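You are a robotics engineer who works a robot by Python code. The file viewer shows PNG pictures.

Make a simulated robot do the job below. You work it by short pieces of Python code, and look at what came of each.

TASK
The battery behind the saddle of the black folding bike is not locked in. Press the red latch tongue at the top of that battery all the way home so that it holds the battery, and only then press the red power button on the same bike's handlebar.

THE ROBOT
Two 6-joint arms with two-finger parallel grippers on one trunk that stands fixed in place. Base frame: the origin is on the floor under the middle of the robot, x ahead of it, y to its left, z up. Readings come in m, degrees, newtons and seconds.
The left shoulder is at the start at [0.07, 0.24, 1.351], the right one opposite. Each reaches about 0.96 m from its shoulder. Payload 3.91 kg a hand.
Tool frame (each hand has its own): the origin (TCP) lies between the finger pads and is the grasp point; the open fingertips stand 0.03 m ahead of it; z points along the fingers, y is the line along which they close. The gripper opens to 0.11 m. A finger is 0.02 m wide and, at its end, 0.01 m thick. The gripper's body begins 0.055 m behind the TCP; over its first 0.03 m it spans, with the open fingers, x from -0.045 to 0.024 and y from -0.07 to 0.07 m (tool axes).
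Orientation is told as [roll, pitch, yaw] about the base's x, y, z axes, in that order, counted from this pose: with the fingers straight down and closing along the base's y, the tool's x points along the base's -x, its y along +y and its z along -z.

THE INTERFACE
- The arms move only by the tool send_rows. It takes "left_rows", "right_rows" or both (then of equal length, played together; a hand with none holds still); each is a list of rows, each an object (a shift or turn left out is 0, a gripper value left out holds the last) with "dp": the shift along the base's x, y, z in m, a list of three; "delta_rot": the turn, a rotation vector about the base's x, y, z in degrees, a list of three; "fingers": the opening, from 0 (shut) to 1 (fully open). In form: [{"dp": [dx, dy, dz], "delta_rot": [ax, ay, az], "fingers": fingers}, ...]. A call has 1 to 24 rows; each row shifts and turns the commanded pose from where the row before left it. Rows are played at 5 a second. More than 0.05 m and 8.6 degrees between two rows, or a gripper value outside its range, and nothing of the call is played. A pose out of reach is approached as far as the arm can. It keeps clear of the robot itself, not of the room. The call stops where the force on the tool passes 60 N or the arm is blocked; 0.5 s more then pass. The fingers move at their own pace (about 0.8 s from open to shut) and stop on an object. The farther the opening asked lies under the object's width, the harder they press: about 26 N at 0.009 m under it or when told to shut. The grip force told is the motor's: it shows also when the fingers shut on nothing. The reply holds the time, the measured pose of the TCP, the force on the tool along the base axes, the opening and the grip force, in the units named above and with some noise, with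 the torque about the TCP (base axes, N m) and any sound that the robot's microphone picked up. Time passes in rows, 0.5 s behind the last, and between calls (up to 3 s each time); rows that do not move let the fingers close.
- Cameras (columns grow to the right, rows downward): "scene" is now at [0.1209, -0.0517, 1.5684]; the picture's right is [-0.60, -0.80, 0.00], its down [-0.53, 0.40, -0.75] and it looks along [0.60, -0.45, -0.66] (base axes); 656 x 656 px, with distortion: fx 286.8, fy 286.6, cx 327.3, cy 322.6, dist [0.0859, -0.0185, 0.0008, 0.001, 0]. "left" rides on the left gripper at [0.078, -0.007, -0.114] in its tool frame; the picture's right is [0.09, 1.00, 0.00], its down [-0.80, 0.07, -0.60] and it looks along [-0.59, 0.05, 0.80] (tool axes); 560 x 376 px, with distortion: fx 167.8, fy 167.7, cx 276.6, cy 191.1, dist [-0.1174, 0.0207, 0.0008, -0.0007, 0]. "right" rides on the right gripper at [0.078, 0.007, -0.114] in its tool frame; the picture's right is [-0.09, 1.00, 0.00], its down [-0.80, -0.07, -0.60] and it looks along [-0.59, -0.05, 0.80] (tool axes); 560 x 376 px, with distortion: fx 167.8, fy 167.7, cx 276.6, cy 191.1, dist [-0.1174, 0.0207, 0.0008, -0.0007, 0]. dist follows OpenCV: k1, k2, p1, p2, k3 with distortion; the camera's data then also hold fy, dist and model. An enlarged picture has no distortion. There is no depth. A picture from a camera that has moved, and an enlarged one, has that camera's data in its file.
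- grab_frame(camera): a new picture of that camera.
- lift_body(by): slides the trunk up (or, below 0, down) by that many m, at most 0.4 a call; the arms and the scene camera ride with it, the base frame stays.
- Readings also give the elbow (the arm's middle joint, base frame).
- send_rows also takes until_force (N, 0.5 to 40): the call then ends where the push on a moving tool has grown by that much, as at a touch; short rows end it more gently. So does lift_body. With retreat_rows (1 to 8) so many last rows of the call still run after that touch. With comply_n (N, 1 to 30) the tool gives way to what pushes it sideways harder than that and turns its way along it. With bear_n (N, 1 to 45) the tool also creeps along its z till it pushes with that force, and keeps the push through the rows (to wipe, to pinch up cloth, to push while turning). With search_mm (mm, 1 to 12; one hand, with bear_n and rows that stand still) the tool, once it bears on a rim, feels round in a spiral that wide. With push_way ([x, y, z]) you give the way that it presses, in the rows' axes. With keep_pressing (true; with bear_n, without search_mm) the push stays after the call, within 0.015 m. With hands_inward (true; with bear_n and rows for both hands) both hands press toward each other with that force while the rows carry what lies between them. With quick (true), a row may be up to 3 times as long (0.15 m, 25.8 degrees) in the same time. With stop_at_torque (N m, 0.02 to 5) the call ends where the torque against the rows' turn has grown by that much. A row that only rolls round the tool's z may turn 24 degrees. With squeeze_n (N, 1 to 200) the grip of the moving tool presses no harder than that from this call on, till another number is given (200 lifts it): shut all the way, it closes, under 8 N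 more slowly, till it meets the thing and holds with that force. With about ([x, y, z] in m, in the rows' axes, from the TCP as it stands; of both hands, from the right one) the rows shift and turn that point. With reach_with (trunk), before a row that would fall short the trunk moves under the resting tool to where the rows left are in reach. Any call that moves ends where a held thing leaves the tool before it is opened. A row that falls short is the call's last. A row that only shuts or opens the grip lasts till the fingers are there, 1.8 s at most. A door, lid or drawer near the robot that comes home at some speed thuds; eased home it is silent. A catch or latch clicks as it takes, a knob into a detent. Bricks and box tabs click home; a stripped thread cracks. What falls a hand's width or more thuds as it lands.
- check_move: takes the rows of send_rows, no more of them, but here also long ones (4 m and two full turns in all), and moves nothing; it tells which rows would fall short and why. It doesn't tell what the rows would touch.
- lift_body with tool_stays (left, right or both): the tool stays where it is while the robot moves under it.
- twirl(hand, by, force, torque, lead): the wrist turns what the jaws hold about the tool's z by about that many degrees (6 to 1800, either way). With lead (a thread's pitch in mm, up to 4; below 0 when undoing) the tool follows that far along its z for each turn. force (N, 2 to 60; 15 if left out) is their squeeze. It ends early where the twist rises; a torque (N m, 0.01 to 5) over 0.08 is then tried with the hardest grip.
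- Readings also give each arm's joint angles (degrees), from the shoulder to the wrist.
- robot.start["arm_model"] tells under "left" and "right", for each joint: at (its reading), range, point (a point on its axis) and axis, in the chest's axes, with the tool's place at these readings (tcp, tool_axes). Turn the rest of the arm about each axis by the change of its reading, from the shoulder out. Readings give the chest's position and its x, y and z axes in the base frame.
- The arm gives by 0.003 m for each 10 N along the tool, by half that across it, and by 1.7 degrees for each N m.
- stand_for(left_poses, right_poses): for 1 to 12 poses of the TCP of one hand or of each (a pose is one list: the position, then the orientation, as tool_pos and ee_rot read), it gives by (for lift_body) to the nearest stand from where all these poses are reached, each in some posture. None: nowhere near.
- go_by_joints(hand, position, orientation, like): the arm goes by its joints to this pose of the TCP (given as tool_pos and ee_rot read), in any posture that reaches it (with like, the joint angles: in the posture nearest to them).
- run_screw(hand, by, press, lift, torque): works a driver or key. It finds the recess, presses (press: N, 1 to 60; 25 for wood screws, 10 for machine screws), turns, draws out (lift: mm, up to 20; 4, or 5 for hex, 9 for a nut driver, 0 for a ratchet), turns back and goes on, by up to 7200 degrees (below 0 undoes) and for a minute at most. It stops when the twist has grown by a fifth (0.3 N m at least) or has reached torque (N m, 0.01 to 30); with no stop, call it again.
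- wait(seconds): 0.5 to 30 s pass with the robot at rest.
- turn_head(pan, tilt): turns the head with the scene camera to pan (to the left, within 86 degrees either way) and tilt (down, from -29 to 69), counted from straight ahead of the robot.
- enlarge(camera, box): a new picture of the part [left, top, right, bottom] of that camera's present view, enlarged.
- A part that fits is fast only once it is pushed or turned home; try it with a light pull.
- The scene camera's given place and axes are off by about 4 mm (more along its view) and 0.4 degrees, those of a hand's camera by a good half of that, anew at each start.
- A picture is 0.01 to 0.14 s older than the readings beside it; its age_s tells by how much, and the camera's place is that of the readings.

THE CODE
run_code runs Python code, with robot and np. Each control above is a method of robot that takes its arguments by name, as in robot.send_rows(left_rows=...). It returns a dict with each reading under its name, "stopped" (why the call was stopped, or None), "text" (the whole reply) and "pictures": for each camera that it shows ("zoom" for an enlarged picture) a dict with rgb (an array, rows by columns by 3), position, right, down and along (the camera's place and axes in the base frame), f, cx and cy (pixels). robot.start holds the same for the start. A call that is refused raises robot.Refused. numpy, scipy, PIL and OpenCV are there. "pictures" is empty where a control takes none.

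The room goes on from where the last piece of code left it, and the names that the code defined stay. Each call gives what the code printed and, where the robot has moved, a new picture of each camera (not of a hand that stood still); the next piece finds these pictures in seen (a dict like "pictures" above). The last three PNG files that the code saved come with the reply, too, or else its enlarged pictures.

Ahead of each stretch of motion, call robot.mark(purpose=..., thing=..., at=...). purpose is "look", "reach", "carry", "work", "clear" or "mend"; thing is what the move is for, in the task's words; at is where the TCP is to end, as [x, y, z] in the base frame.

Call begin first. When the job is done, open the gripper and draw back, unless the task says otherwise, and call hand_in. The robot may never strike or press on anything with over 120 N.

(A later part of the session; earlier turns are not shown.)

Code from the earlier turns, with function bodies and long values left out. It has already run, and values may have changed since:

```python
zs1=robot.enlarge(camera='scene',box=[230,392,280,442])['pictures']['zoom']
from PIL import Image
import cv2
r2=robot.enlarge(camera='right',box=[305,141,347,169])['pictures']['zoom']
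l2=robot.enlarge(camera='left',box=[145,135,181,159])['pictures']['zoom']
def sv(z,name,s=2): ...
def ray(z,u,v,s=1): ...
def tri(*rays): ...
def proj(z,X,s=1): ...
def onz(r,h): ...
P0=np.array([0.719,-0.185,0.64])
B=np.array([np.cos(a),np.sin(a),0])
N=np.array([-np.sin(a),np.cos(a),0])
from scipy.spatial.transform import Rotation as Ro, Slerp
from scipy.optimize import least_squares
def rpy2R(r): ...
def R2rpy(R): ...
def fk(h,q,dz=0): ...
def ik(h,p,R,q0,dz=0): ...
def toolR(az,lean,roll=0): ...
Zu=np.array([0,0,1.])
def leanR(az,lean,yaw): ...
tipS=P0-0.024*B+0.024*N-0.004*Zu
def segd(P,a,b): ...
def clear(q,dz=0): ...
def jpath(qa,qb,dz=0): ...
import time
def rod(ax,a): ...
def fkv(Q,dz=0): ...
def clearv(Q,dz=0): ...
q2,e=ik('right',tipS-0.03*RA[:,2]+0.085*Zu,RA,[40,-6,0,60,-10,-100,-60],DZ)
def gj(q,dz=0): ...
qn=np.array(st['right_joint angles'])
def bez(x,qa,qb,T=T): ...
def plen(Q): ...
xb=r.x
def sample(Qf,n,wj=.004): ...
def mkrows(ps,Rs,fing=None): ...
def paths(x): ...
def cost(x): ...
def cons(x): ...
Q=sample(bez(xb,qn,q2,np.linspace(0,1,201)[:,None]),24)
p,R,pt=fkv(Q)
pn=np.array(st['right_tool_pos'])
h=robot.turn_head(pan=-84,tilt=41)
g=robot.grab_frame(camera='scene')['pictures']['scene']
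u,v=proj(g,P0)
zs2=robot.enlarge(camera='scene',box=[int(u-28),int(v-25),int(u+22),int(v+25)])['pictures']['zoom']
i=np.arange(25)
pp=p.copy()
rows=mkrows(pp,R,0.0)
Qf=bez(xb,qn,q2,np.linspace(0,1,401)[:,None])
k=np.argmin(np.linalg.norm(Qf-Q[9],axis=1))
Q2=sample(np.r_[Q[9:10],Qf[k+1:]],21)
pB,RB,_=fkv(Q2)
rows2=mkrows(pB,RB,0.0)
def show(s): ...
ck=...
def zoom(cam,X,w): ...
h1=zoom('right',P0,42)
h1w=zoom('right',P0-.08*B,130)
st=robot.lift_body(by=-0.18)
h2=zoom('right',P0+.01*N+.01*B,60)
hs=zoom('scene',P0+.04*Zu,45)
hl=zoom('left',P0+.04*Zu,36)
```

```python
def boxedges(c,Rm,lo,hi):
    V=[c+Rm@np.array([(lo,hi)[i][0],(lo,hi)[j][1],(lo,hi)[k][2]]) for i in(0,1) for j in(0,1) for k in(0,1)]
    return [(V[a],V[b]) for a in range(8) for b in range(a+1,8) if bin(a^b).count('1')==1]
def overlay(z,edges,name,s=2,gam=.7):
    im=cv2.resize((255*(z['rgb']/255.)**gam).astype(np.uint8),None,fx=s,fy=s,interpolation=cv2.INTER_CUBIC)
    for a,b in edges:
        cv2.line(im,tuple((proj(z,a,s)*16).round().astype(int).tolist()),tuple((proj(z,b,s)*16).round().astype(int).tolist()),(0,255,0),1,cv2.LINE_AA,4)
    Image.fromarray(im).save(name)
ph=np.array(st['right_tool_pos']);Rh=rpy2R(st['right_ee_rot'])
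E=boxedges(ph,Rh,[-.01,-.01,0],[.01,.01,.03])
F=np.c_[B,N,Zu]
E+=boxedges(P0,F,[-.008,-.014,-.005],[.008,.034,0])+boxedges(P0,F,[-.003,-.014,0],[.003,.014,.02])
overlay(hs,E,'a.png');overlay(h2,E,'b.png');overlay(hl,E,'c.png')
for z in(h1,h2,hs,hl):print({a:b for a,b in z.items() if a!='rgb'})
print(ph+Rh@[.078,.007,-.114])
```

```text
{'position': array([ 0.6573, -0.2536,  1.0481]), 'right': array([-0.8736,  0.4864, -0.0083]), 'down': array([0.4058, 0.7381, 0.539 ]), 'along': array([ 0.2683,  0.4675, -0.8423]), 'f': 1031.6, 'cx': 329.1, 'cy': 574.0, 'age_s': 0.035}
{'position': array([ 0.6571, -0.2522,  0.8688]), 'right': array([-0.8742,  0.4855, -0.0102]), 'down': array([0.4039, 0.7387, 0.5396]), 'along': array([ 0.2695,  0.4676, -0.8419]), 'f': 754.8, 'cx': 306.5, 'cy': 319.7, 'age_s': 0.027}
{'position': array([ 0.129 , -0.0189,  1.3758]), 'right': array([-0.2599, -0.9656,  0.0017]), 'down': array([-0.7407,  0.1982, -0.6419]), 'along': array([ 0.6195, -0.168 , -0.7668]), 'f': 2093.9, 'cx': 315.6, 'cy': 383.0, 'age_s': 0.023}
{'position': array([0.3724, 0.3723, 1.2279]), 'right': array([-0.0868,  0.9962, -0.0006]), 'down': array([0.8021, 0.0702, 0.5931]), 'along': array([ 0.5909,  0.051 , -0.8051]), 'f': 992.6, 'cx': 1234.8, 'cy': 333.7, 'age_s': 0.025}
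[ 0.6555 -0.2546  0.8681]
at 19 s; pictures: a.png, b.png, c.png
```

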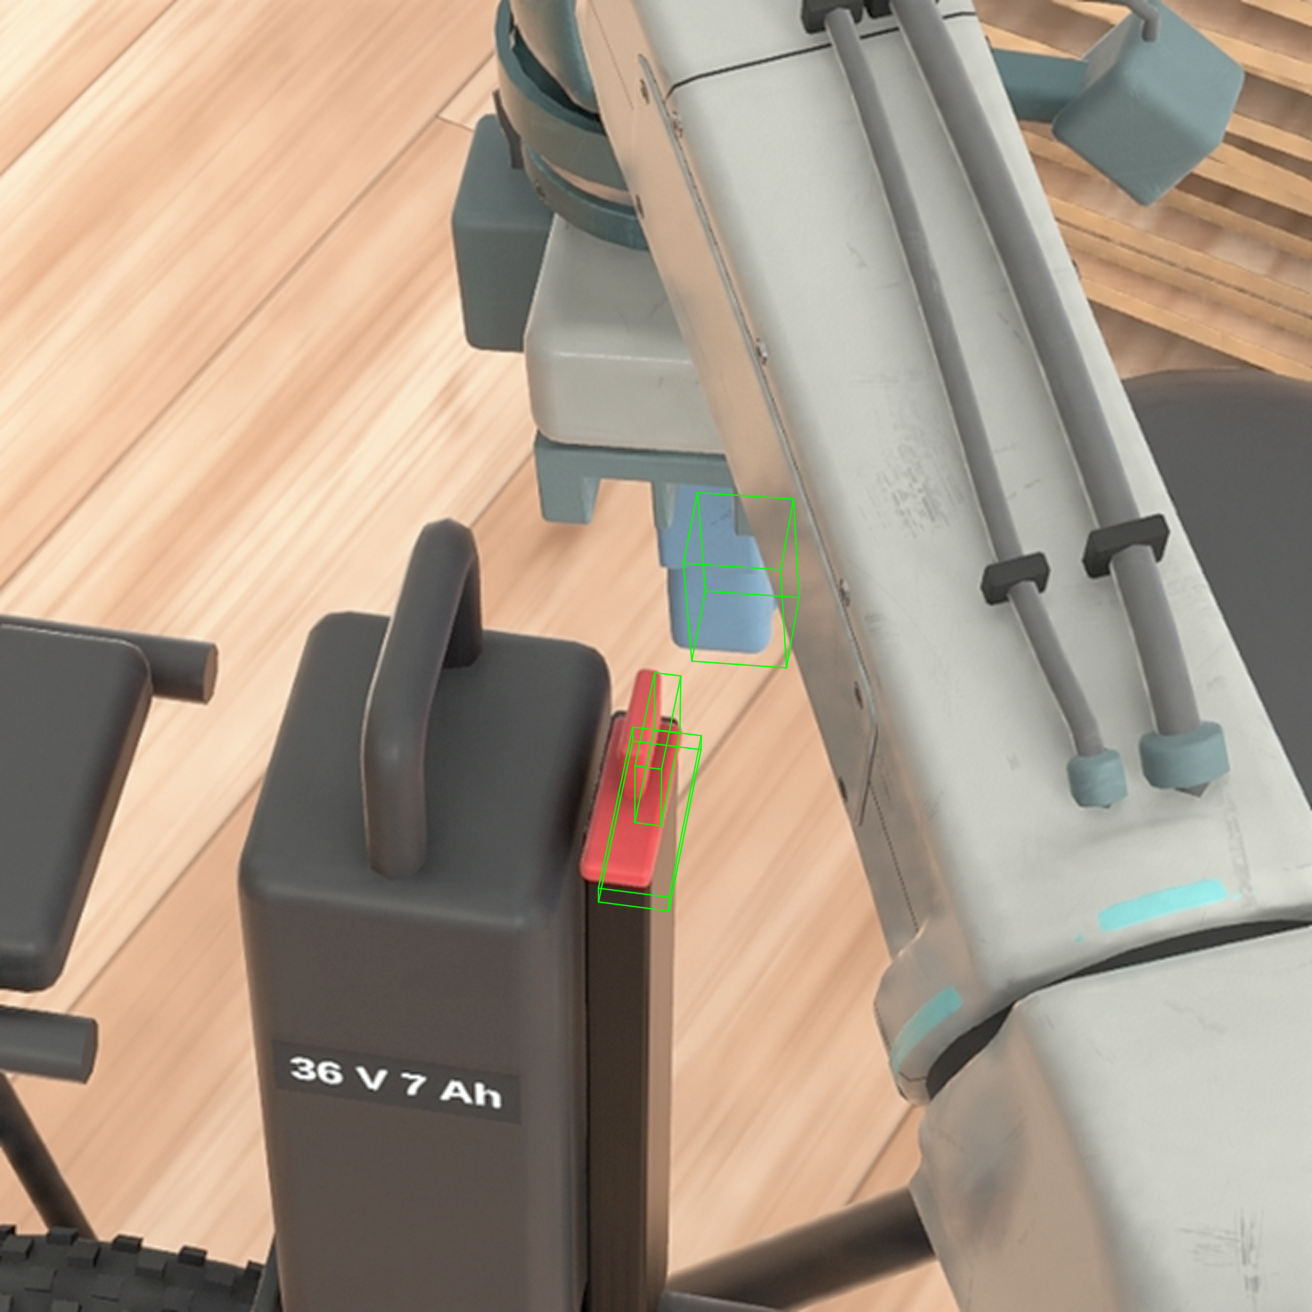

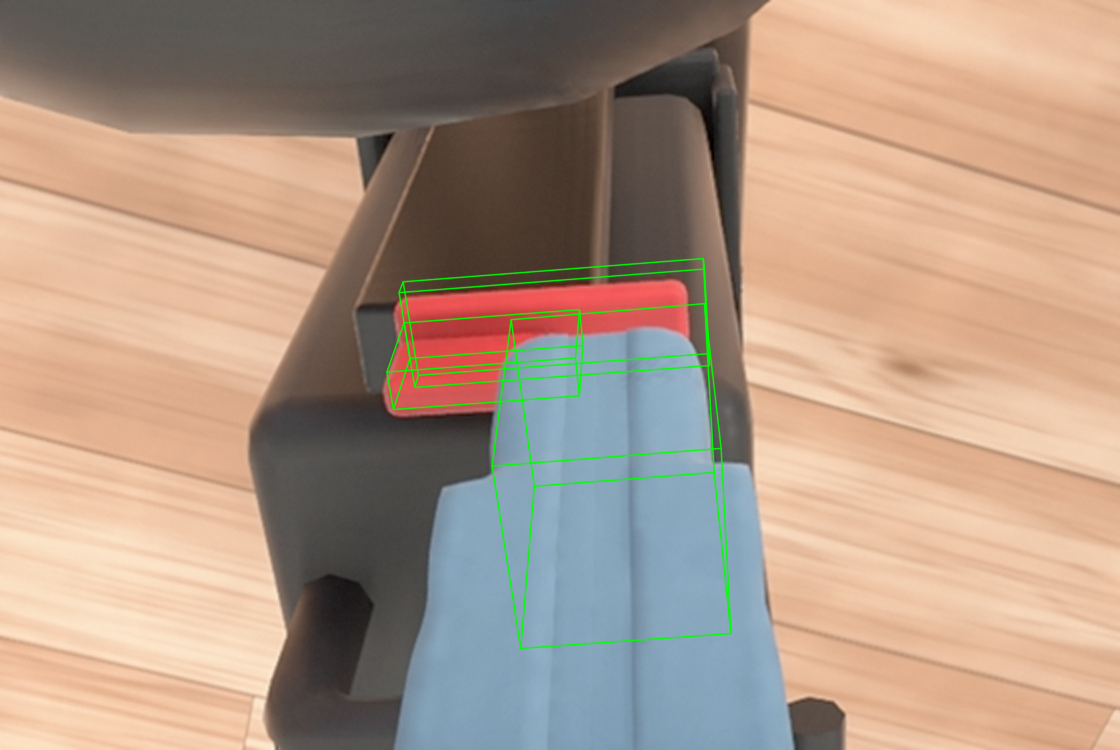

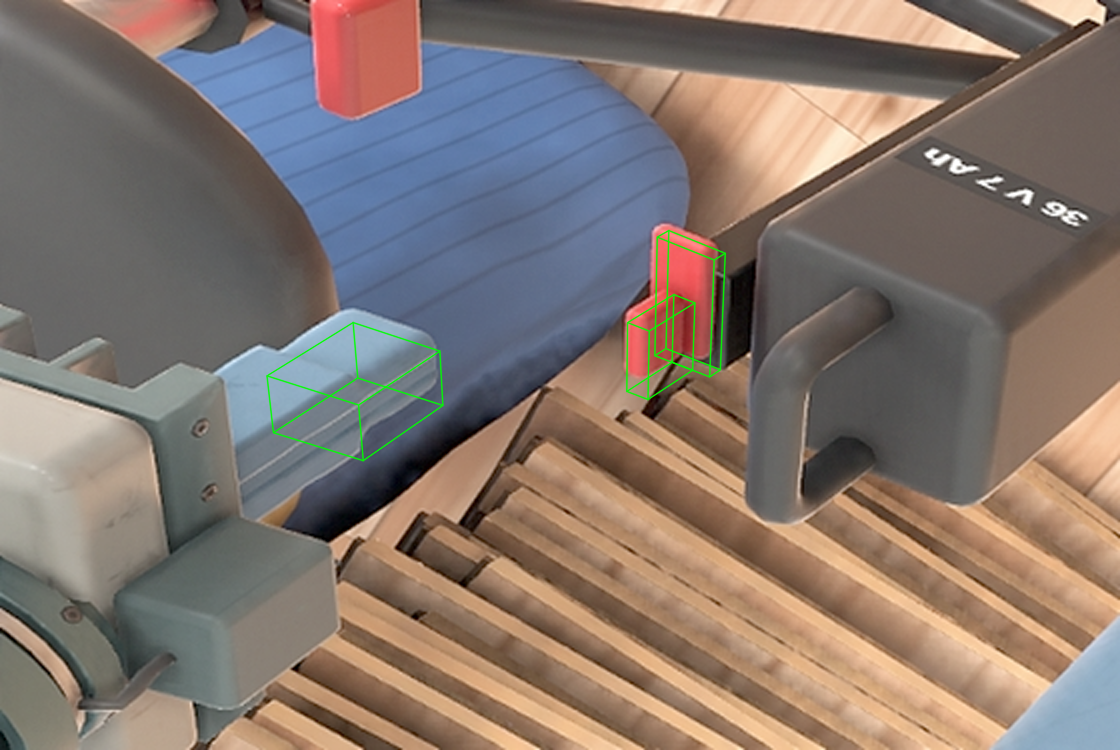

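```python
def redcont(z,X,rad=.05,n=70,excl=True):
    im=z['rgb'].astype(float);d=im[...,0]-np.maximum(im[...,1],im[...,2])
    d=cv2.resize(d,None,fx=2,fy=2,interpolation=cv2.INTER_CUBIC);m=(d>92).astype(np.uint8)
    bl=cv2.dilate((cv2.resize(im[...,2]-im[...,0],None,fx=2,fy=2)>25).astype(np.uint8),np.ones((17,17)))
    cs=[c[:,0] for c in cv2.findContours(m,cv2.RETR_EXTERNAL,cv2.CHAIN_APPROX_NONE)[0] if len(c)>100]
    c=min(cs,key=lambda c:np.linalg.norm(c.mean(0)-proj(z,X,2)))
    c=c[bl[c[:,1],c[:,0]]==0]
    return c[np.linspace(0,len(c)-1,n).astype(int)].astype(float)
V={'zs1':(zs1,0),'zs2':(zs2,0),'hs':(hs,0),'r2':(r2,1),'h1':(h1,1),'h2':(h2,1),'l2':(l2,2),'hl':(hl,2)};VN=list(V)
RC={k:redcont(z,P0) for k,(z,_) in V.items()}
FC={'hs':[(669,590),(671,620),(678,644),(700,650),(725,652),(750,652),(766,644),(772,615)],'h2':[(494,420),(497,385),(508,355),(535,336),(570,334),(620,331),(660,328),(688,340),(703,375),(708,415)],'hl':[(305,333),(330,318),(352,308),(380,315),(410,326),(432,338),(437,360),(436,383),(415,398),(390,412)]}
BC={'hs':[(345,612),(380,616),(500,631),(560,639),(595,650),(609,685),(315,625),(290,695),(265,785),(245,855),(240,885),(254,1100),(271,1300)],'hl':[(885,483),(920,494),(960,505),(985,495),(1040,455),(1100,411),(757,280),(759,245)],'h1':[(351,505),(358,470),(361,585),(370,650),(400,378),(440,300)],'h2':[(249,440),(255,490),(268,560),(275,368),(310,295),(350,212)]}
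RL=[((-1,-1),{'h1':(450,360),'h2':(355,305),'hs':(678,720),'r2':(451,490)}),((1,-1),{'h1':(461,440),'h2':(367,393),'hs':(613,713),'hl':(724,368),'l2':(580,486)}),((1,1),{'hl':(729,276),'l2':(601,321)})]
def rays(z,uv,e):
    uv=(np.array(uv,float)+.5)/2-.5;C=np.c_[z['right'],z['down'],z['along']]
    d=np.c_[(uv[:,0]-z['cx'])/z['f'],(uv[:,1]-z['cy'])/z['f'],np.ones(len(uv))]@(C@Ro.from_rotvec(e[3:6]).as_matrix()).T
    return z['position']+C@e[:3]+e[6:9],d/np.linalg.norm(d,axis=1)[:,None]
def sdbox(P,lo,hi,r):
    lo=np.array(lo);hi=np.array(hi);q=np.abs(P-(lo+hi)/2)-((hi-lo)/2-r)
    return np.linalg.norm(np.maximum(q,0),axis=-1)+np.minimum(q.max(-1),0)-r
def sil(o,d,c,Rm,lo,hi,r):
    o=(o-c)@Rm;d=d@Rm;t=-(d@o);a=t-.3;b=t+.3
    for _ in range(26):
        m1=a+(b-a)*.45;m2=b-(b-a)*.45;k=sdbox(o+d*m1[:,None],lo,hi,r)<sdbox(o+d*m2[:,None],lo,hi,r)
        b=np.where(k,m2,b);a=np.where(k,a,m1)
    return sdbox(o+d*a[:,None],lo,hi,r)
Rz=lambda a:Ro.from_euler('z',a).as_matrix()
names='x y z ang pw pb pl pt tw tl th rr railB railN railz bB0 bB1 bN bz br bang fr'.split()
x0=np.r_[P0,np.radians(65.7),.008,.013,.033,.005,.003,.013,.02,.0015,.008,.02,-.006,.012,.088,.045,-.008,.008,np.radians(65.7),.003,np.zeros(18+24)]
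def cerr(x,k):return np.r_[x[22+6*V[k][1]:28+6*V[k][1]],x[40+3*VN.index(k):43+3*VN.index(k)]]
def latchres(o,d,c,ang,m):
    return np.minimum(sil(o,d,c,Rz(ang),[-m['pw'],-m['pb'],-m['pt']],[m['pw'],m['pl'],0],m['rr']),sil(o,d,c,Rz(ang),[-m['tw'],-m['tl'],-.002],[m['tw'],m['tl'],m['th']],m['rr']))
def resid(x):
    m=dict(zip(names,x));c=x[:3];out=[]
    for k,(z,ci) in V.items():
        e=cerr(x,k);out.append(latchres(*rays(z,RC[k],e),c,m['ang'],m)/.0006)
        if k in FC: out.append(sil(*rays(z,FC[k],e),ph,Rh,[-.0103,-.0103,-.03],[.0103,.0103,.03],m['fr'])/.0005)
        if k in BC: out.append(sil(*rays(z,BC[k],e),c,Rz(m['bang']),[m['bB0'],-m['bN'],-.25],[m['bB1'],m['bN'],m['bz']],m['br'])/.0006)
        for (sb,sn),ob in RL:
            if k in ob:
                o,d=rays(z,[ob[k]],e);out.append(np.cross(c+Rz(m['bang'])@[sb*m['railB'],sn*m['railN'],m['railz']]-o,d[0])/.0007)
    out.append(x[22:40]/np.r_[[.004]*3,[.007]*3,[.0025]*3,[.004]*3,[.0025]*3,[.004]*3]);out.append(x[40:]/.0012)
    return np.concatenate(out)
t=time.time();sol=least_squares(resid,x0,loss='soft_l1',x_scale=.003,diff_step=None,max_nfev=14,jac=lambda x:(lambda r0:np.array([(resid(x+2e-5*np.eye(len(x))[i])-r0)/2e-5 for i in range(len(x))]).T)(resid(x)))
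sd=np.sqrt(np.diag(np.linalg.pinv(sol.jac.T@sol.jac)));M=dict(zip(names,sol.x))
for n_,v,s_ in zip(names,sol.x,sd):print(n_,round(v,4),round(s_,4))
print(sol.cost,time.time()-t,sol.x[22:40].reshape(3,6),sol.x[40:].reshape(-1,3),np.degrees([M['ang'],M['bang']]))
```

```text
code25:45: RuntimeWarning: invalid value encountered in sqrt
  sd=np.sqrt(np.diag(np.linalg.pinv(sol.jac.T@sol.jac)));M=dict(zip(names,sol.x))
x 0.7198 0.0007
y -0.1856 0.0004
z 0.6522 0.0013
ang 1.1164 0.0175
pw 0.0142 0.0008
pb 0.0106 0.0008
pl 0.0457 0.0
pt 0.0 0.0001
tw 0.0022 0.0002
tl 0.0119 0.0007
th 0.0086 0.0012
rr -0.0192 nan
railB 0.0081 0.0004
railN 0.0198 0.0005
railz -0.0171 0.0014
bB0 0.0127 0.0006
bB1 0.0874 0.0006
bN 0.0476 0.0009
bz -0.0181 0.0014
br 0.0106 0.0015
bang 1.1679 0.0098
fr 0.0037 0.0005
57.96389475681889 15.949406385421753 [[ 0.0004  0.0024 -0.0007  0.0012  0.0036 -0.0051]
 [ 0.0007 -0.0011 -0.0001 -0.002  -0.0012  0.0088]
 [-0.0004 -0.0004 -0.      0.0054  0.0028 -0.0152]] [[ 0.0006  0.0008  0.0003]
 [-0.0002  0.0001 -0.0002]
 [-0.0003 -0.0008 -0.0001]
 [-0.0001  0.0001 -0.    ]
 [ 0.0004  0.0003  0.0006]
 [-0.0004 -0.0002 -0.0005]
 [-0.0003  0.0006 -0.0002]
 [ 0.0003 -0.0006  0.0003]] [63.9638 66.9157]
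at 19 s; pictures: none, as the robot has not moved
```

```python
print({k:np.ptp(c,axis=0) for k,c in RC.items()})
def redcont(z,X,n=70):
    im=z['rgb'].astype(float);d=im[...,0]+im[...,2]-2*im[...,1]
    d=cv2.resize(d,None,fx=2,fy=2,interpolation=cv2.INTER_CUBIC);m=(d>85).astype(np.uint8)
    bl=cv2.dilate((cv2.resize(im[...,2]-im[...,0],None,fx=2,fy=2)>25).astype(np.uint8),np.ones((17,17)))
    cs=[c[:,0] for c in cv2.findContours(m,cv2.RETR_EXTERNAL,cv2.CHAIN_APPROX_NONE)[0] if len(c)>100]
    c=min(cs,key=lambda c:np.linalg.norm(c.mean(0)-proj(z,X,2)))
    c=c[bl[c[:,1],c[:,0]]==0]
    return c[np.linspace(0,len(c)-1,n).astype(int)].astype(float)
RC={k:redcont(z,P0) for k,(z,_) in V.items()}
print({k:np.ptp(c,axis=0) for k,c in RC.items()})
res2=lambda x:np.r_[resid(x),(x[11]-.0015)/.0002]
sol=least_squares(res2,x0,x_scale=.003,max_nfev=14,jac=lambda x:(lambda r0:np.array([(res2(x+2e-5*np.eye(len(x))[i])-r0)/2e-5 for i in range(len(x))]).T)(res2(x)))
sd=np.sqrt(np.abs(np.diag(np.linalg.pinv(sol.jac.T@sol.jac))));M=dict(zip(names,sol.x))
for n_,v,s_ in zip(names,sol.x,sd):print(n_,round(v,4),round(s_,4))
print(sol.cost,sol.x[22:40].reshape(3,6),sol.x[40:].reshape(-1,3),np.degrees([M['ang'],M['bang']]))
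sv(h1w,'a.png')
```

```text
{'zs1': array([127., 394.]), 'zs2': array([157., 351.]), 'hs': array([100., 216.]), 'r2': array([164., 234.]), 'h1': array([249., 103.]), 'h2': array([301., 133.]), 'l2': array([146., 255.]), 'hl': array([ 89., 144.])}
{'zs1': array([127., 394.]), 'zs2': array([157., 350.]), 'hs': array([ 99., 216.]), 'r2': array([164., 235.]), 'h1': array([249., 104.]), 'h2': array([302., 134.]), 'l2': array([147., 254.]), 'hl': array([ 89., 144.])}
x 0.7199 0.0005
y -0.1856 0.0003
z 0.6491 0.0018
ang 1.0836 0.0148
pw 0.0156 0.0
pb 0.0143 0.001
pl 2.8919 0.0
pt -0.0 0.0001
tw 0.0024 0.0001
tl 0.0121 0.0003
th 0.0122 0.0017
rr 0.0015 0.0002
railB 0.008 0.0002
railN 0.0197 0.0003
railz -0.014 0.0018
bB0 0.0125 0.0005
bB1 0.0873 0.0004
bN 0.0474 0.0006
bz -0.0151 0.0018
br 0.0103 0.0012
bang 1.1655 0.0065
fr 0.0037 0.0004
54.207848655027895 [[-0.0019  0.0026 -0.0028  0.0014  0.0059 -0.0056]
 [ 0.0005 -0.0005 -0.0008 -0.0011 -0.0005  0.0072]
 [-0.0007  0.0023  0.0023  0.0056  0.0001 -0.0099]] [[ 0.0006  0.0006  0.0003]
 [-0.0002  0.0003 -0.0002]
 [-0.0004 -0.0008 -0.    ]
 [ 0.0005 -0.0002  0.0003]
 [ 0.0002 -0.0001  0.0004]
 [-0.0008 -0.0004 -0.0006]
 [ 0.      0.0003 -0.0003]
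 [ 0.0007 -0.0004  0.0002]] [62.0835 66.7809]
at 19 s; pictures: a.png
```

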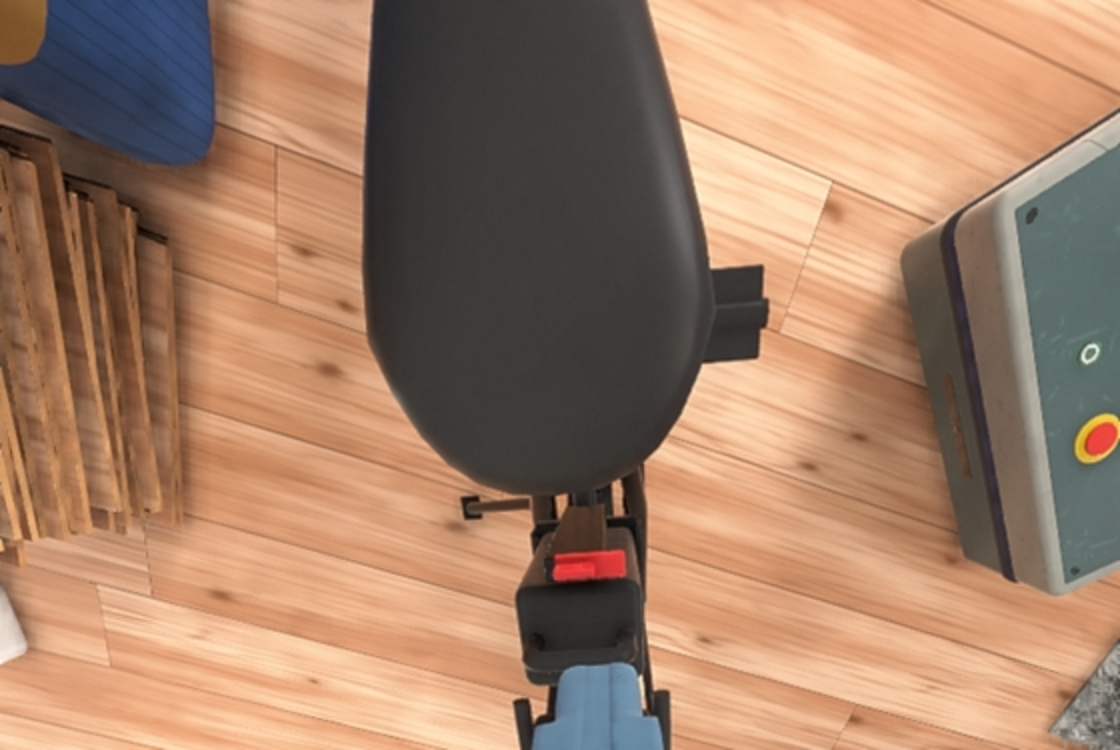

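```python
from scipy.spatial import ConvexHull
def sil2(o,d,c,Rm,lo,hi,r):
    lo=np.array(lo)+r;hi=np.array(hi)-r
    Vx=np.array([c+Rm@np.array([(lo,hi)[i][0],(lo,hi)[j][1],(lo,hi)[k][2]]) for i in(0,1) for j in(0,1) for k in(0,1)])-o
    w=Vx.mean(0);D=np.linalg.norm(w);w/=D;u=np.cross(w,[1,0,0]);u/=np.linalg.norm(u);Wm=np.c_[u,np.cross(w,u)]
    v2=Vx@Wm/(Vx@w)[:,None]*D;p2=d@Wm/(d@w)[:,None]*D;H=ConvexHull(v2)
    ins=(p2@H.equations[:,:2].T+H.equations[:,2]).max(1)
    return np.where(ins<0,ins,np.min([segd(p2,v2[a],v2[b]) for a,b in H.simplices],0))-r
def latchres(o,d,c,ang,m):
    return np.minimum(sil2(o,d,c,Rz(ang),[-m['pw'],-m['pb'],-m['pt']],[m['pw'],m['pl'],0],m['rr']),sil2(o,d,c,Rz(ang),[-m['tw'],-m['tl'],-.002],[m['tw'],m['tl'],m['th']],m['rr']))
sol=least_squares(res2,x0,x_scale=.003,max_nfev=14,jac=lambda x:(lambda r0:np.array([(res2(x+2e-5*np.eye(len(x))[i])-r0)/2e-5 for i in range(len(x))]).T)(res2(x)))
sd=np.sqrt(np.abs(np.diag(np.linalg.pinv(sol.jac.T@sol.jac))));M=dict(zip(names,sol.x))
for n_,v,s_ in zip(names,sol.x,sd):print(n_,round(v,4),round(s_,4))
print(sol.cost,sol.x[22:40].reshape(3,6),sol.x[40:].reshape(-1,3),np.degrees([M['ang'],M['bang']]))
def cr(z,ci,u,v):
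    o,d=rays(z,[(u,v)],np.r_[sol.x[22+6*ci:28+6*ci],0,0,0]);return o,d[0]
PV=sol.x[:3].copy();F=Rz(M['bang']);B=F[:,0];N=F[:,1]
for h_ in(.69,.70,.71,.72,.73):
    print(h_,[((onz(r_,h_)-PV)@F)[:2].round(3) for r_ in(cr(h1,1,480,143),cr(h2,1,360,137),cr(hl,2,338,310),cr(zs2,0,1080,600),cr(r2,1,445,325))])
X,e_=tri(cr(hs,0,395,735),cr(hl,2,778,385),cr(h1,1,742,695));print('handle',(X-PV)@F,e_)
```

```text
x 0.7193 0.0003
y -0.186 0.0002
z 0.6423 0.0007
ang 1.1272 0.0031
pw 0.0077 0.0001
pb 0.0121 0.0003
pl 0.0336 0.0002
pt 0.0027 0.0004
tw 0.0027 0.0001
tl 0.0124 0.0002
th 0.0188 0.0003
rr 0.0013 0.0002
railB 0.0086 0.0002
railN 0.0195 0.0003
railz -0.0065 0.0005
bB0 0.0137 0.0005
bB1 0.088 0.0004
bN 0.0473 0.0006
bz -0.0079 0.0007
br 0.0096 0.0012
bang 1.1683 0.0063
fr 0.0039 0.0004
627.4670027303823 [[ 0.0005  0.0025  0.0019  0.0006  0.0036 -0.0019]
 [ 0.0005 -0.001   0.0007 -0.0009 -0.0004  0.0101]
 [-0.0035  0.0016  0.0018  0.0029  0.0032 -0.0086]] [[-0.0001  0.0009 -0.0008]
 [ 0.0003 -0.0005 -0.0003]
 [ 0.0002 -0.0005  0.0009]
 [ 0.0005 -0.0002 -0.0007]
 [ 0.0003 -0.      0.0007]
 [-0.0007 -0.0003 -0.0002]
 [-0.0001  0.0005 -0.0001]
 [ 0.0007 -0.0013 -0.    ]] [64.585  66.9363]
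0.69 [array([-0.049, -0.003]), array([-0.044, -0.003]), array([-0.057, -0.001]), array([-0.052,  0.017]), array([-0.047,  0.034])]
0.7 [array([-0.05 , -0.002]), array([-0.046, -0.001]), array([-0.049,  0.009]), array([-0.052,  0.023]), array([-0.051,  0.037])]
0.71 [array([-0.051, -0.001]), array([-0.049,  0.001]), array([-0.041,  0.019]), array([-0.052,  0.03 ]), array([-0.056,  0.04 ])]
0.72 [array([-0.052,  0.   ]), array([-0.051,  0.003]), array([-0.033,  0.029]), array([-0.052,  0.037]), array([-0.06 ,  0.043])]
0.73 [array([-0.053,  0.001]), array([-0.053,  0.005]), array([-0.025,  0.039]), array([-0.053,  0.044]), array([-0.064,  0.047])]
handle [0.0515 0.0282 0.0361] [0.0021 0.004  0.0021]
at 19 s; pictures: none, as the robot has not moved
```

```python
F=Rz(np.radians(66.0));B=F[:,0];N=F[:,1]
ZT=0.6372
def tipat(cb,cn,z=ZT): return np.r_[(PV+cb*B+cn*N)[:2],z]
def ease(d,n):
    s=(1-np.cos(np.linspace(0,np.pi,n+1)))/2
    return [{'dp':[float(v) for v in np.array(d)*k]} for k in np.diff(s)]
goal=tipat(-0.0235,0.0315)-0.03*Rh[:,2]
rows=ease(goal-ph,7)
def arc(th,r):
    th=np.radians(th);C=r*np.array([np.sin(th),np.cos(th)])-0.012*np.array([np.cos(th),-np.sin(th)])
    return tipat(C[0]-.0063,C[1]+.0063)-0.03*Rh[:,2]
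W=[goal]+[arc(t,.025+.002*t/90) for t in np.linspace(0,96,13)]
ck=robot.check_move(right_rows=rows+[{'dp':[float(v) for v in d]} for d in np.diff(W,axis=0)])['text'];print(ck,goal)
if ck.startswith('every'):
    robot.mark(purpose='reach',thing='red latch tongue of the battery',at=[float(v) for v in goal])
    st=robot.send_rows(right_rows=rows);show(st)
    h3=zoom('right',PV+.01*N,70);hs3=zoom('scene',PV+.01*Zu,25);hl3=zoom('left',PV+.01*Zu,20)
    sv(h3,'a.png');sv(hs3,'b.png');sv(hl3,'c.png')
```

```text
every row is in reach [ 0.6818 -0.1927  0.6671]
{'stopped': None, 'time': 20.4, 'right_tool_pos': [0.6839, -0.1929, 0.6675], 'right_ee_rot': [-0.1, 4.0, 65.9], 'right_contact_force': [0.6, 0.0, -0.2], 'right_ft_torque': [-0.01, 0.0, 0.02], 'right_opening': 0.0001, 'right_joint angles': [36.0, -5.4, 0.0, 58.1, -7.9, -95.7, -63.4], 'right_elbow': [0.3283, -0.1982, 0.853], 'chest position': [0.0047, -0.0003, 1.1698]}
["right joints allow a turn about the tool's z of: [230.0, -100.0]"]
at 20 s; pictures: scene, right, a.png, b.png, c.png
```

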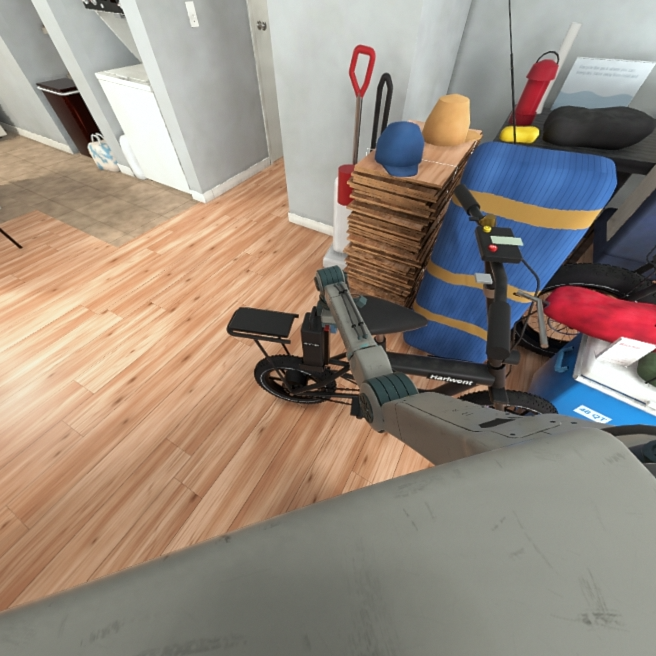

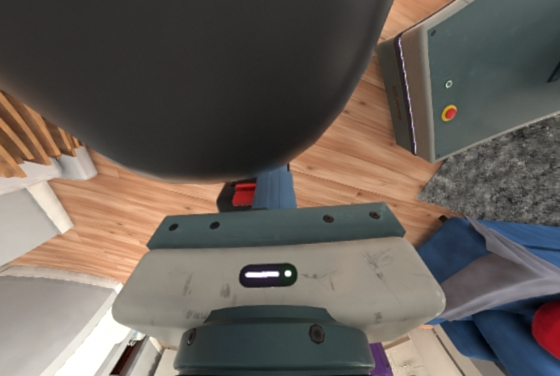

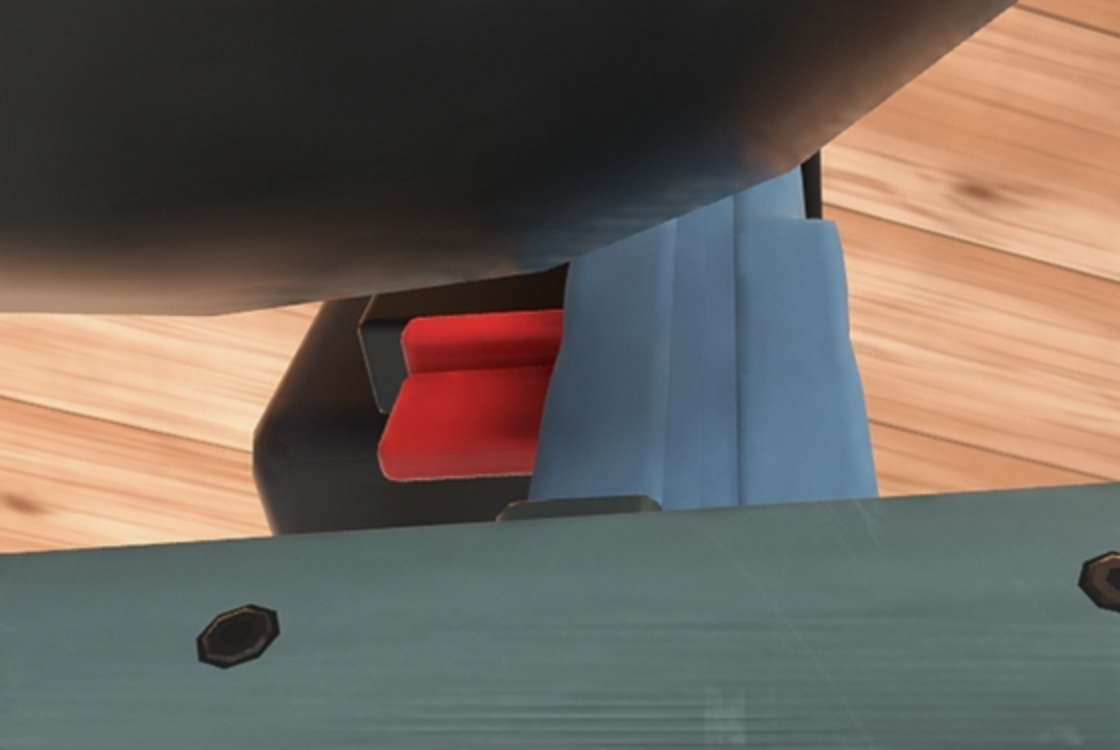

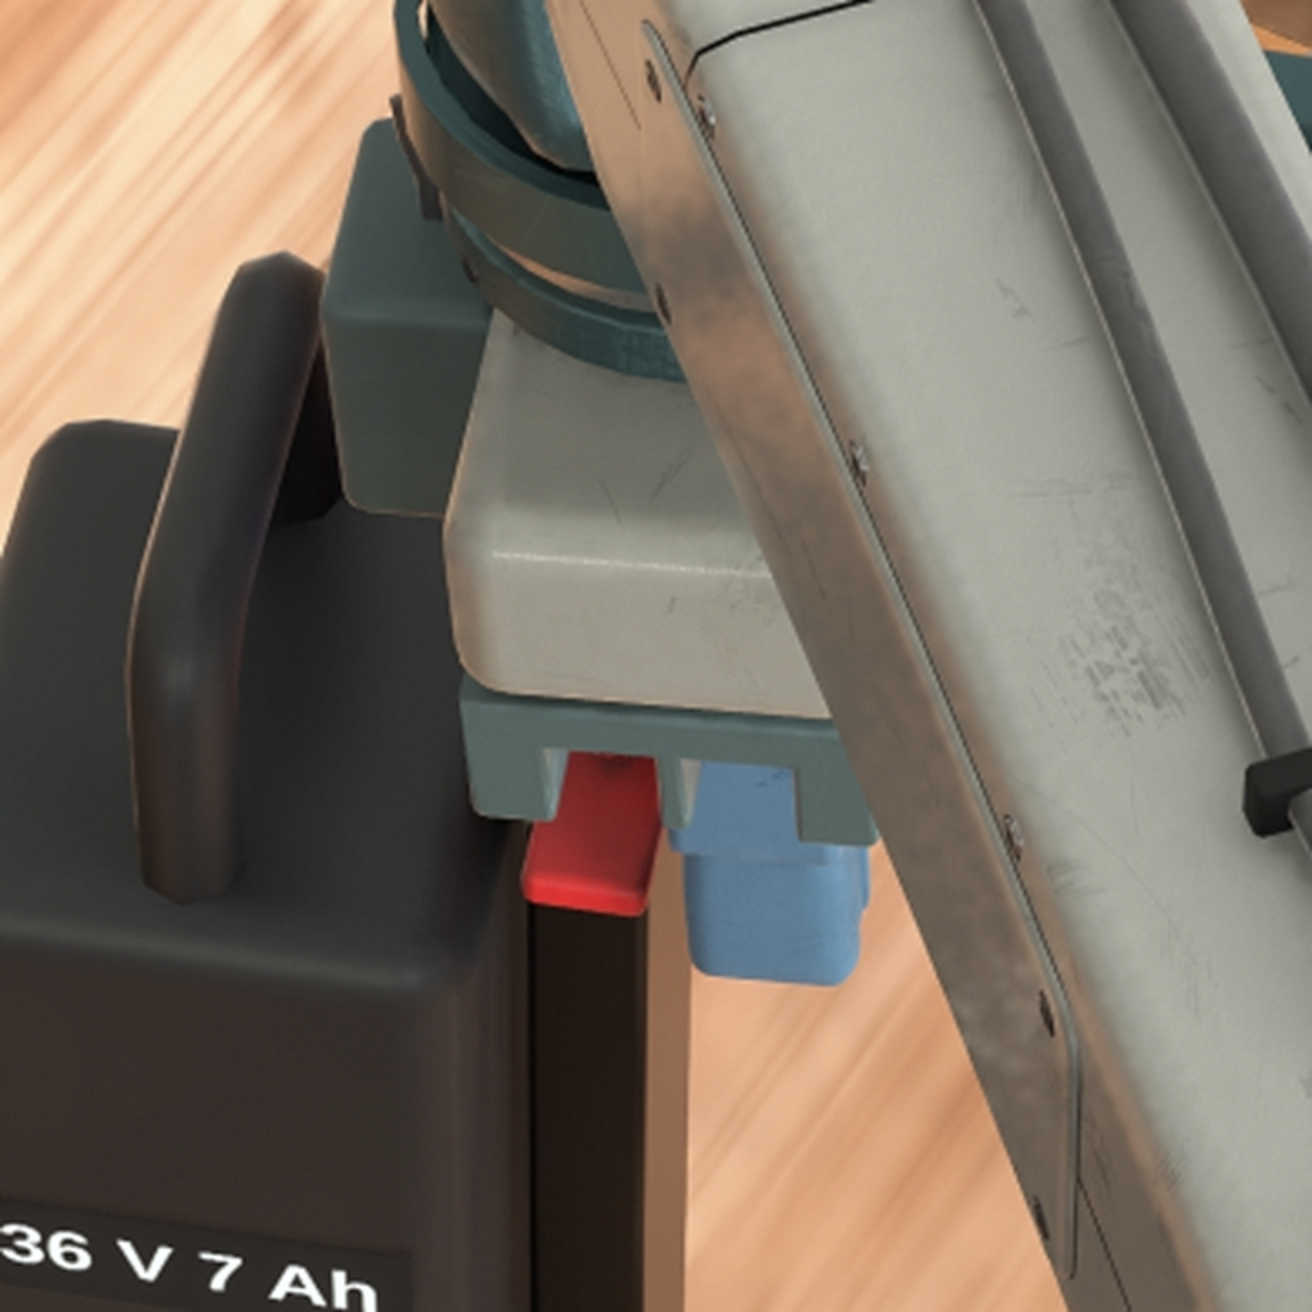

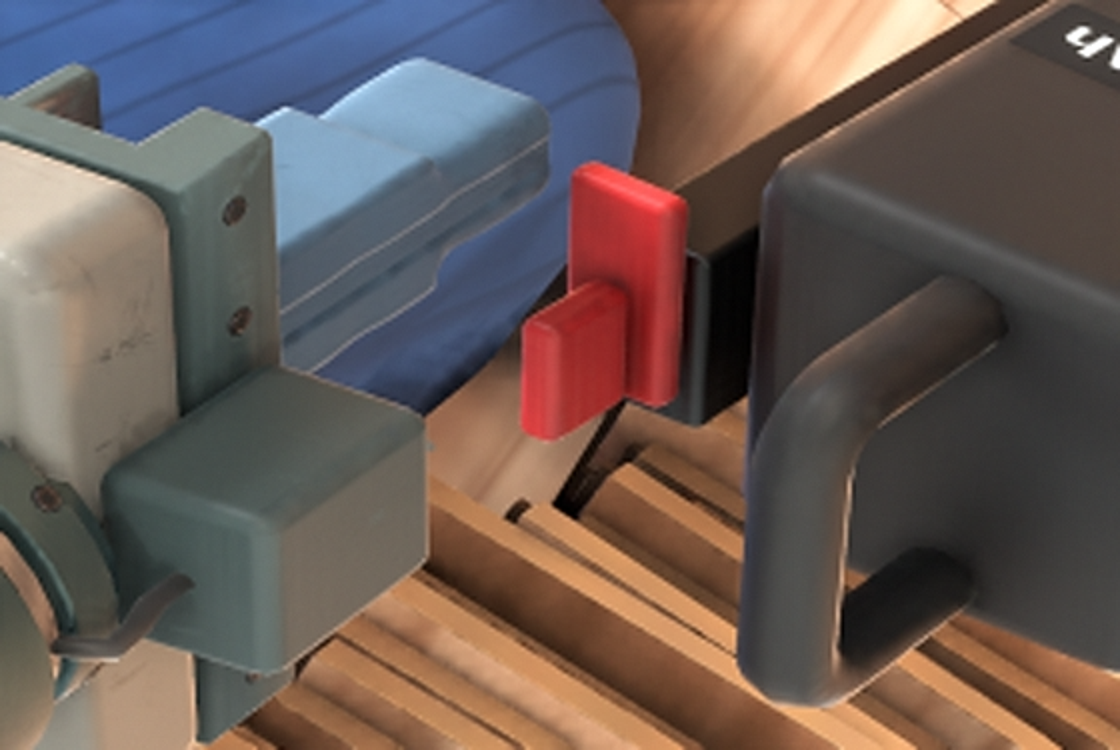

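```python
ph3=np.array(st['right_tool_pos']);Rh3=rpy2R(st['right_ee_rot'])
print(h3['position']-(ph3+Rh3@[.078,.007,-.114]))
ce=lambda ci:np.r_[sol.x[22+6*ci:28+6*ci],0,0,0]
LC=[(hs3,0,[(531,840),(524,880),(530,901),(560,907),(600,912),(635,915),(648,890),(654,850)]),(hl3,2,redcont(hl3,PV,30)),(h3,1,[(550,310),(480,314),(420,318),(402,340),(405,365),(392,410),(378,448),(385,476),(420,480),(520,475)])]
FC3=[(hs3,0,[(684,870),(687,920),(693,962),(715,976),(770,981),(830,986),(855,965),(861,920)]),(hl3,2,[(335,103),(380,74),(420,57),(460,68),(510,88),(543,105),(551,140),(548,185),(520,206),(470,236)])]
fl=least_squares(lambda d:np.concatenate([latchres(*rays(z,c,ce(ci)),PV+d/1000,M['ang'],M) for z,ci,c in LC[:2]])*1000,[0,0,0.],diff_step=None)
fl3=least_squares(lambda d:np.concatenate([latchres(*rays(z,c,ce(ci)),PV+d/1000,M['ang'],M) for z,ci,c in LC])*1000,[0,0,0.])
ff=least_squares(lambda d:np.concatenate([sil2(*rays(z,c,ce(ci)),ph3+d/1000,Rh3,[-.0103,-.0103,-.03],[.0103,.0103,.03],.0039) for z,ci,c in FC3])*1000,[0,0,0.])
print(fl.x,fl.fun.std(),fl3.x,fl3.fun.std(),ff.x,ff.fun.round(1))
print('tip rel. pivot',(ph3+ff.x/1000+.03*Rh3[:,2]-PV-fl.x/1000)@F,'by readings',(ph3+.03*Rh3[:,2]-PV)@F)
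```

```text
[-0.0017  0.0013 -0.0016]
[0.3036 0.7299 1.326 ] 0.828860575800103 [ 0.8462 -0.6034 -0.5985] 1.1340907677473682 [-0.8876 -0.0505 -0.3998] [-0.1  0.1  0.8  1.   1.1  1.2  0.6  0.  -0.2  0.  -0.7 -1.2 -1.4 -1.1
 -0.2  0.2  0.4  0. ]
tip rel. pivot [-0.024   0.0303 -0.0065] by readings [-0.0228  0.0295 -0.0048]
at 20 s; pictures: none, as the robot has not moved
```

```python
cur=tipat(-0.0235,0.030)-0.03*Rh[:,2]
W=[cur,(cur+arc(0,.025))/2]+[arc(t,.025+.002*t/90) for t in np.linspace(0,96,13)]
robot.mark(purpose='work',thing='red latch tongue of the battery',at=[float(v) for v in W[-1]])
st=robot.send_rows(right_rows=[{'dp':[float(v) for v in d]} for d in np.diff(W,axis=0)],until_force=8);show(st)
def rel(st):return (np.array(st['right_tool_pos'])+.03*rpy2R(st['right_ee_rot'])[:,2]-PV)@F
print(rel(st),np.array(st['right_contact_force'])@F)
h4=zoom('right',PV+.01*N+.01*B,70);hs4=zoom('scene',PV+.01*Zu,25);hl4=zoom('left',PV+.01*Zu,20)
sv(h4,'a.png');sv(hs4,'b.png',1);sv(hl4,'c.png')
```

```text
{'stopped': None, 'time': 23.6, 'right_tool_pos': [0.714, -0.1547, 0.6663], 'right_ee_rot': [0.2, 3.8, 66.0], 'right_contact_force': [-1.7, 3.2, 0.6], 'right_ft_torque': [0.02, 0.06, -0.01], 'right_opening': 0.0001, 'right_joint angles': [42.7, -8.1, 0.0, 45.9, -9.1, -90.6, -60.4], 'right_elbow': [0.3586, -0.1788, 0.8871], 'chest position': [0.0028, 0.001, 1.1693]}
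["right joints allow a turn about the tool's z of: [230.0, -110.0]", 'heard: click']
[ 0.0245  0.0177 -0.006 ] [2.2319 2.8546 0.6   ]
at 24 s; pictures: scene, right, a.png, b.png, c.png
```

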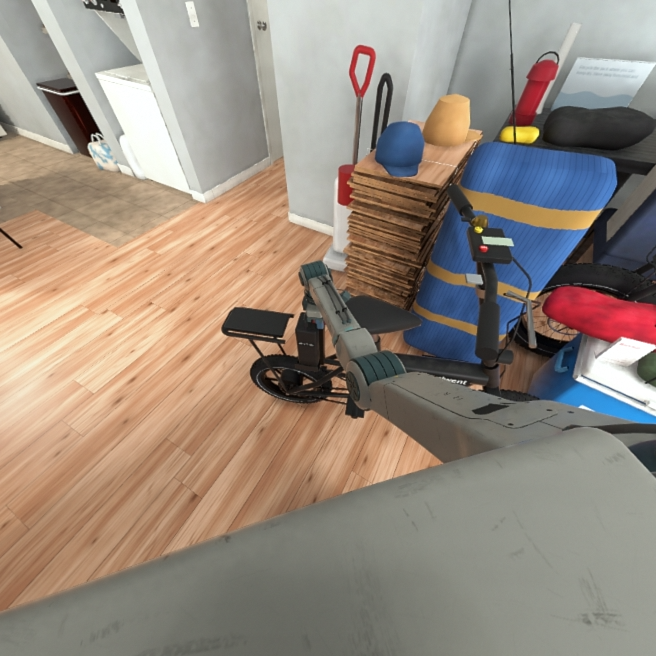

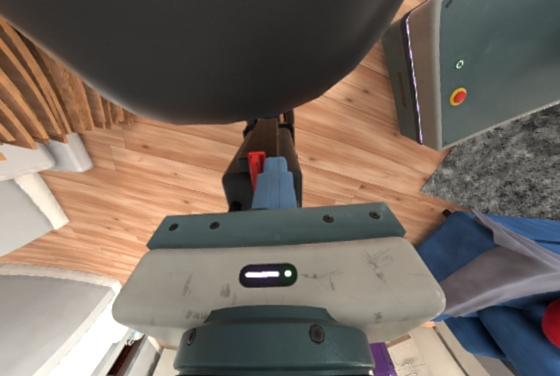

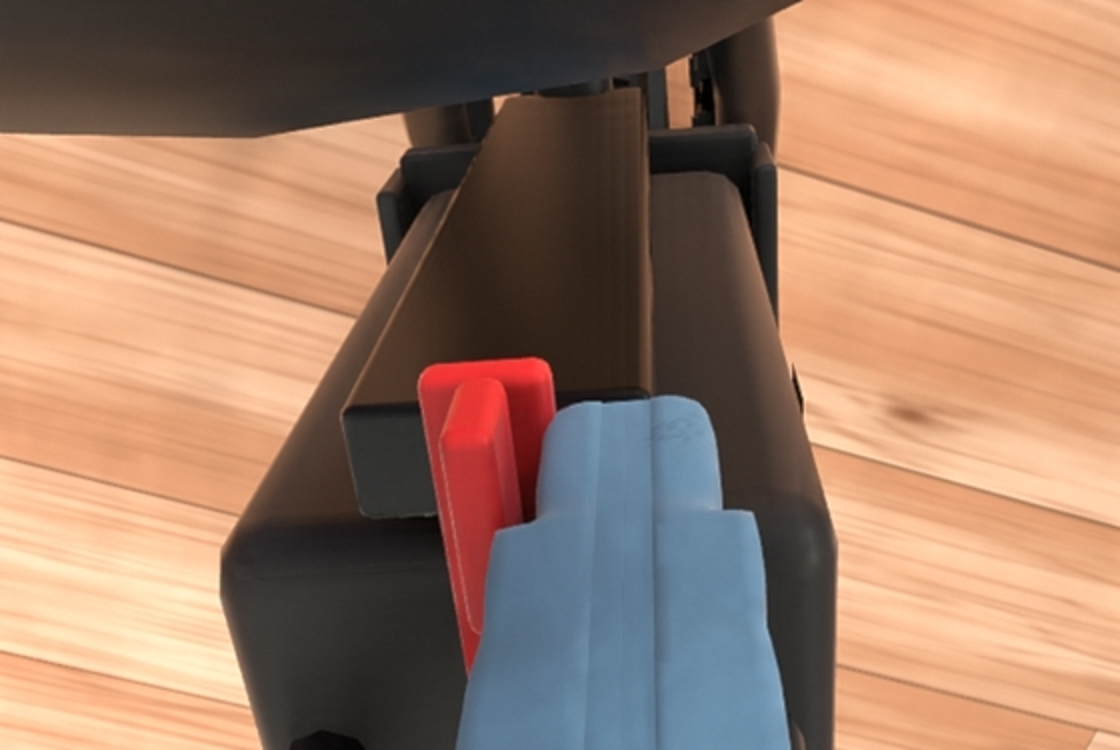

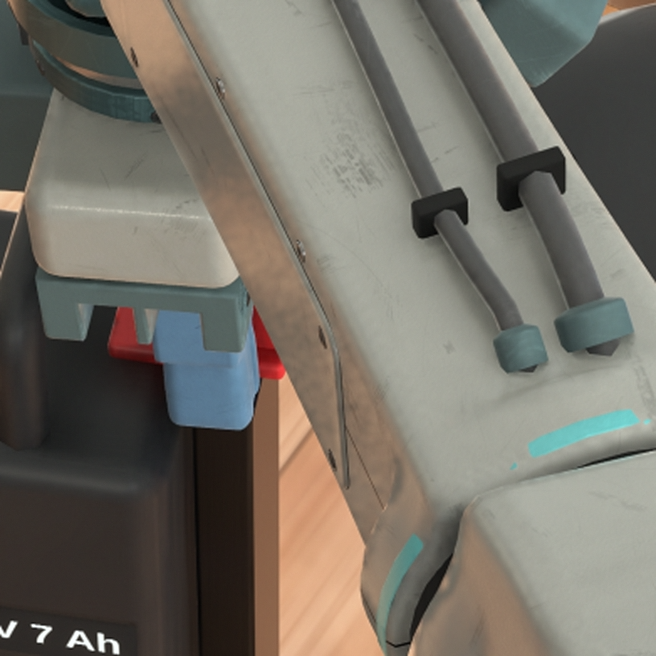

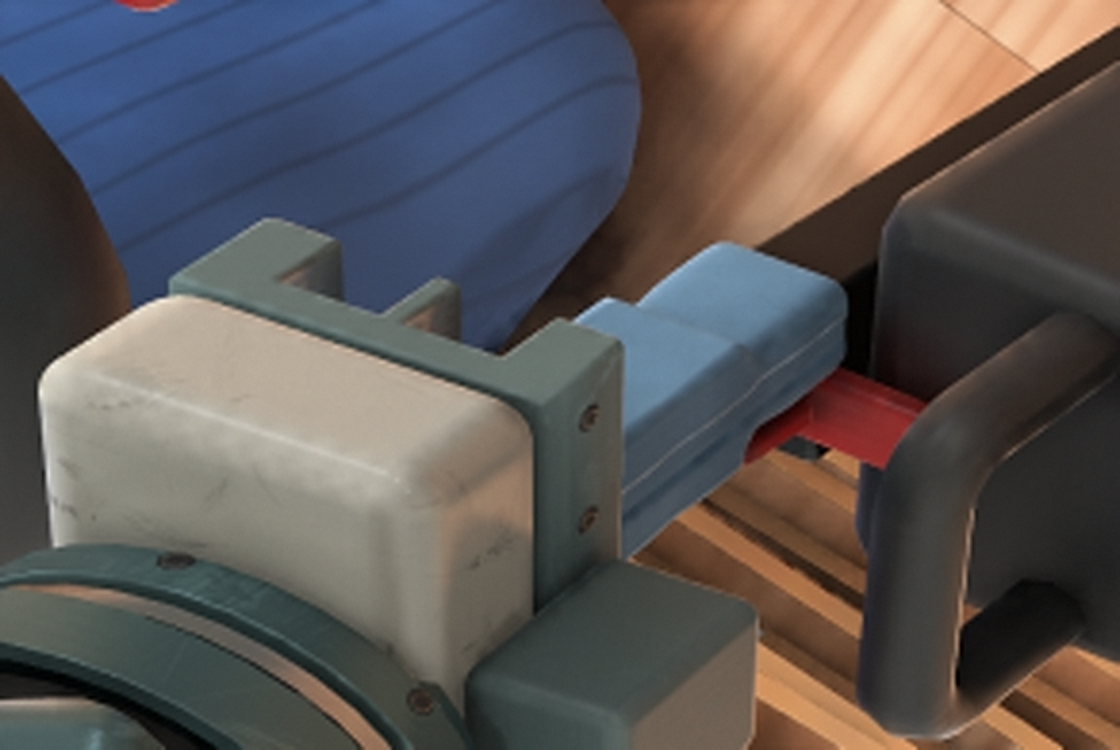

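```python
def pl(z,ci,uv,h):return (onz(cr(z,ci,*uv),h)-PV)@F
a1,a2=pl(h4,1,(341,410),.636),pl(h4,1,(652,390),.636);print('rail front',a1,a2,np.degrees(np.arctan2(*(a2-a1)[[1,0]]))-90)
a1,a2=pl(h4,1,(418,385),.6415),pl(h4,1,(467,670),.6415);print('plate edge',a1,a2,np.degrees(np.arctan2(*(a2-a1)[[1,0]])))
a1,a2=pl(h4,1,(440,445),.660),pl(h4,1,(468,622),.660);print('tab edge',a1,a2,np.degrees(np.arctan2(*(a2-a1)[[1,0]])))
hb=zoom('scene',np.array([.47,-.44,.99]),95);hb2=zoom('scene',np.array([.555,-.49,1.0]),30);h4b=zoom('right',PV+.02*B,32)
overlay(hb,[],'a.png',2,.8);overlay(h4b,[],'b.png',2,.6);overlay(hb2,[],'c.png',1,.9)
```

```text
rail front [ 0.0117 -0.0176 -0.0063] [ 0.0129  0.0211 -0.0063] -1.753977666374439
plate edge [ 0.0075 -0.0063 -0.0008] [ 0.048  -0.0074 -0.0008] -1.5775557274411782
tab edge [ 0.0077 -0.0012  0.0177] [ 0.0297 -0.002   0.0177] -2.024696788232142
at 24 s; pictures: a.png, b.png, c.png
```

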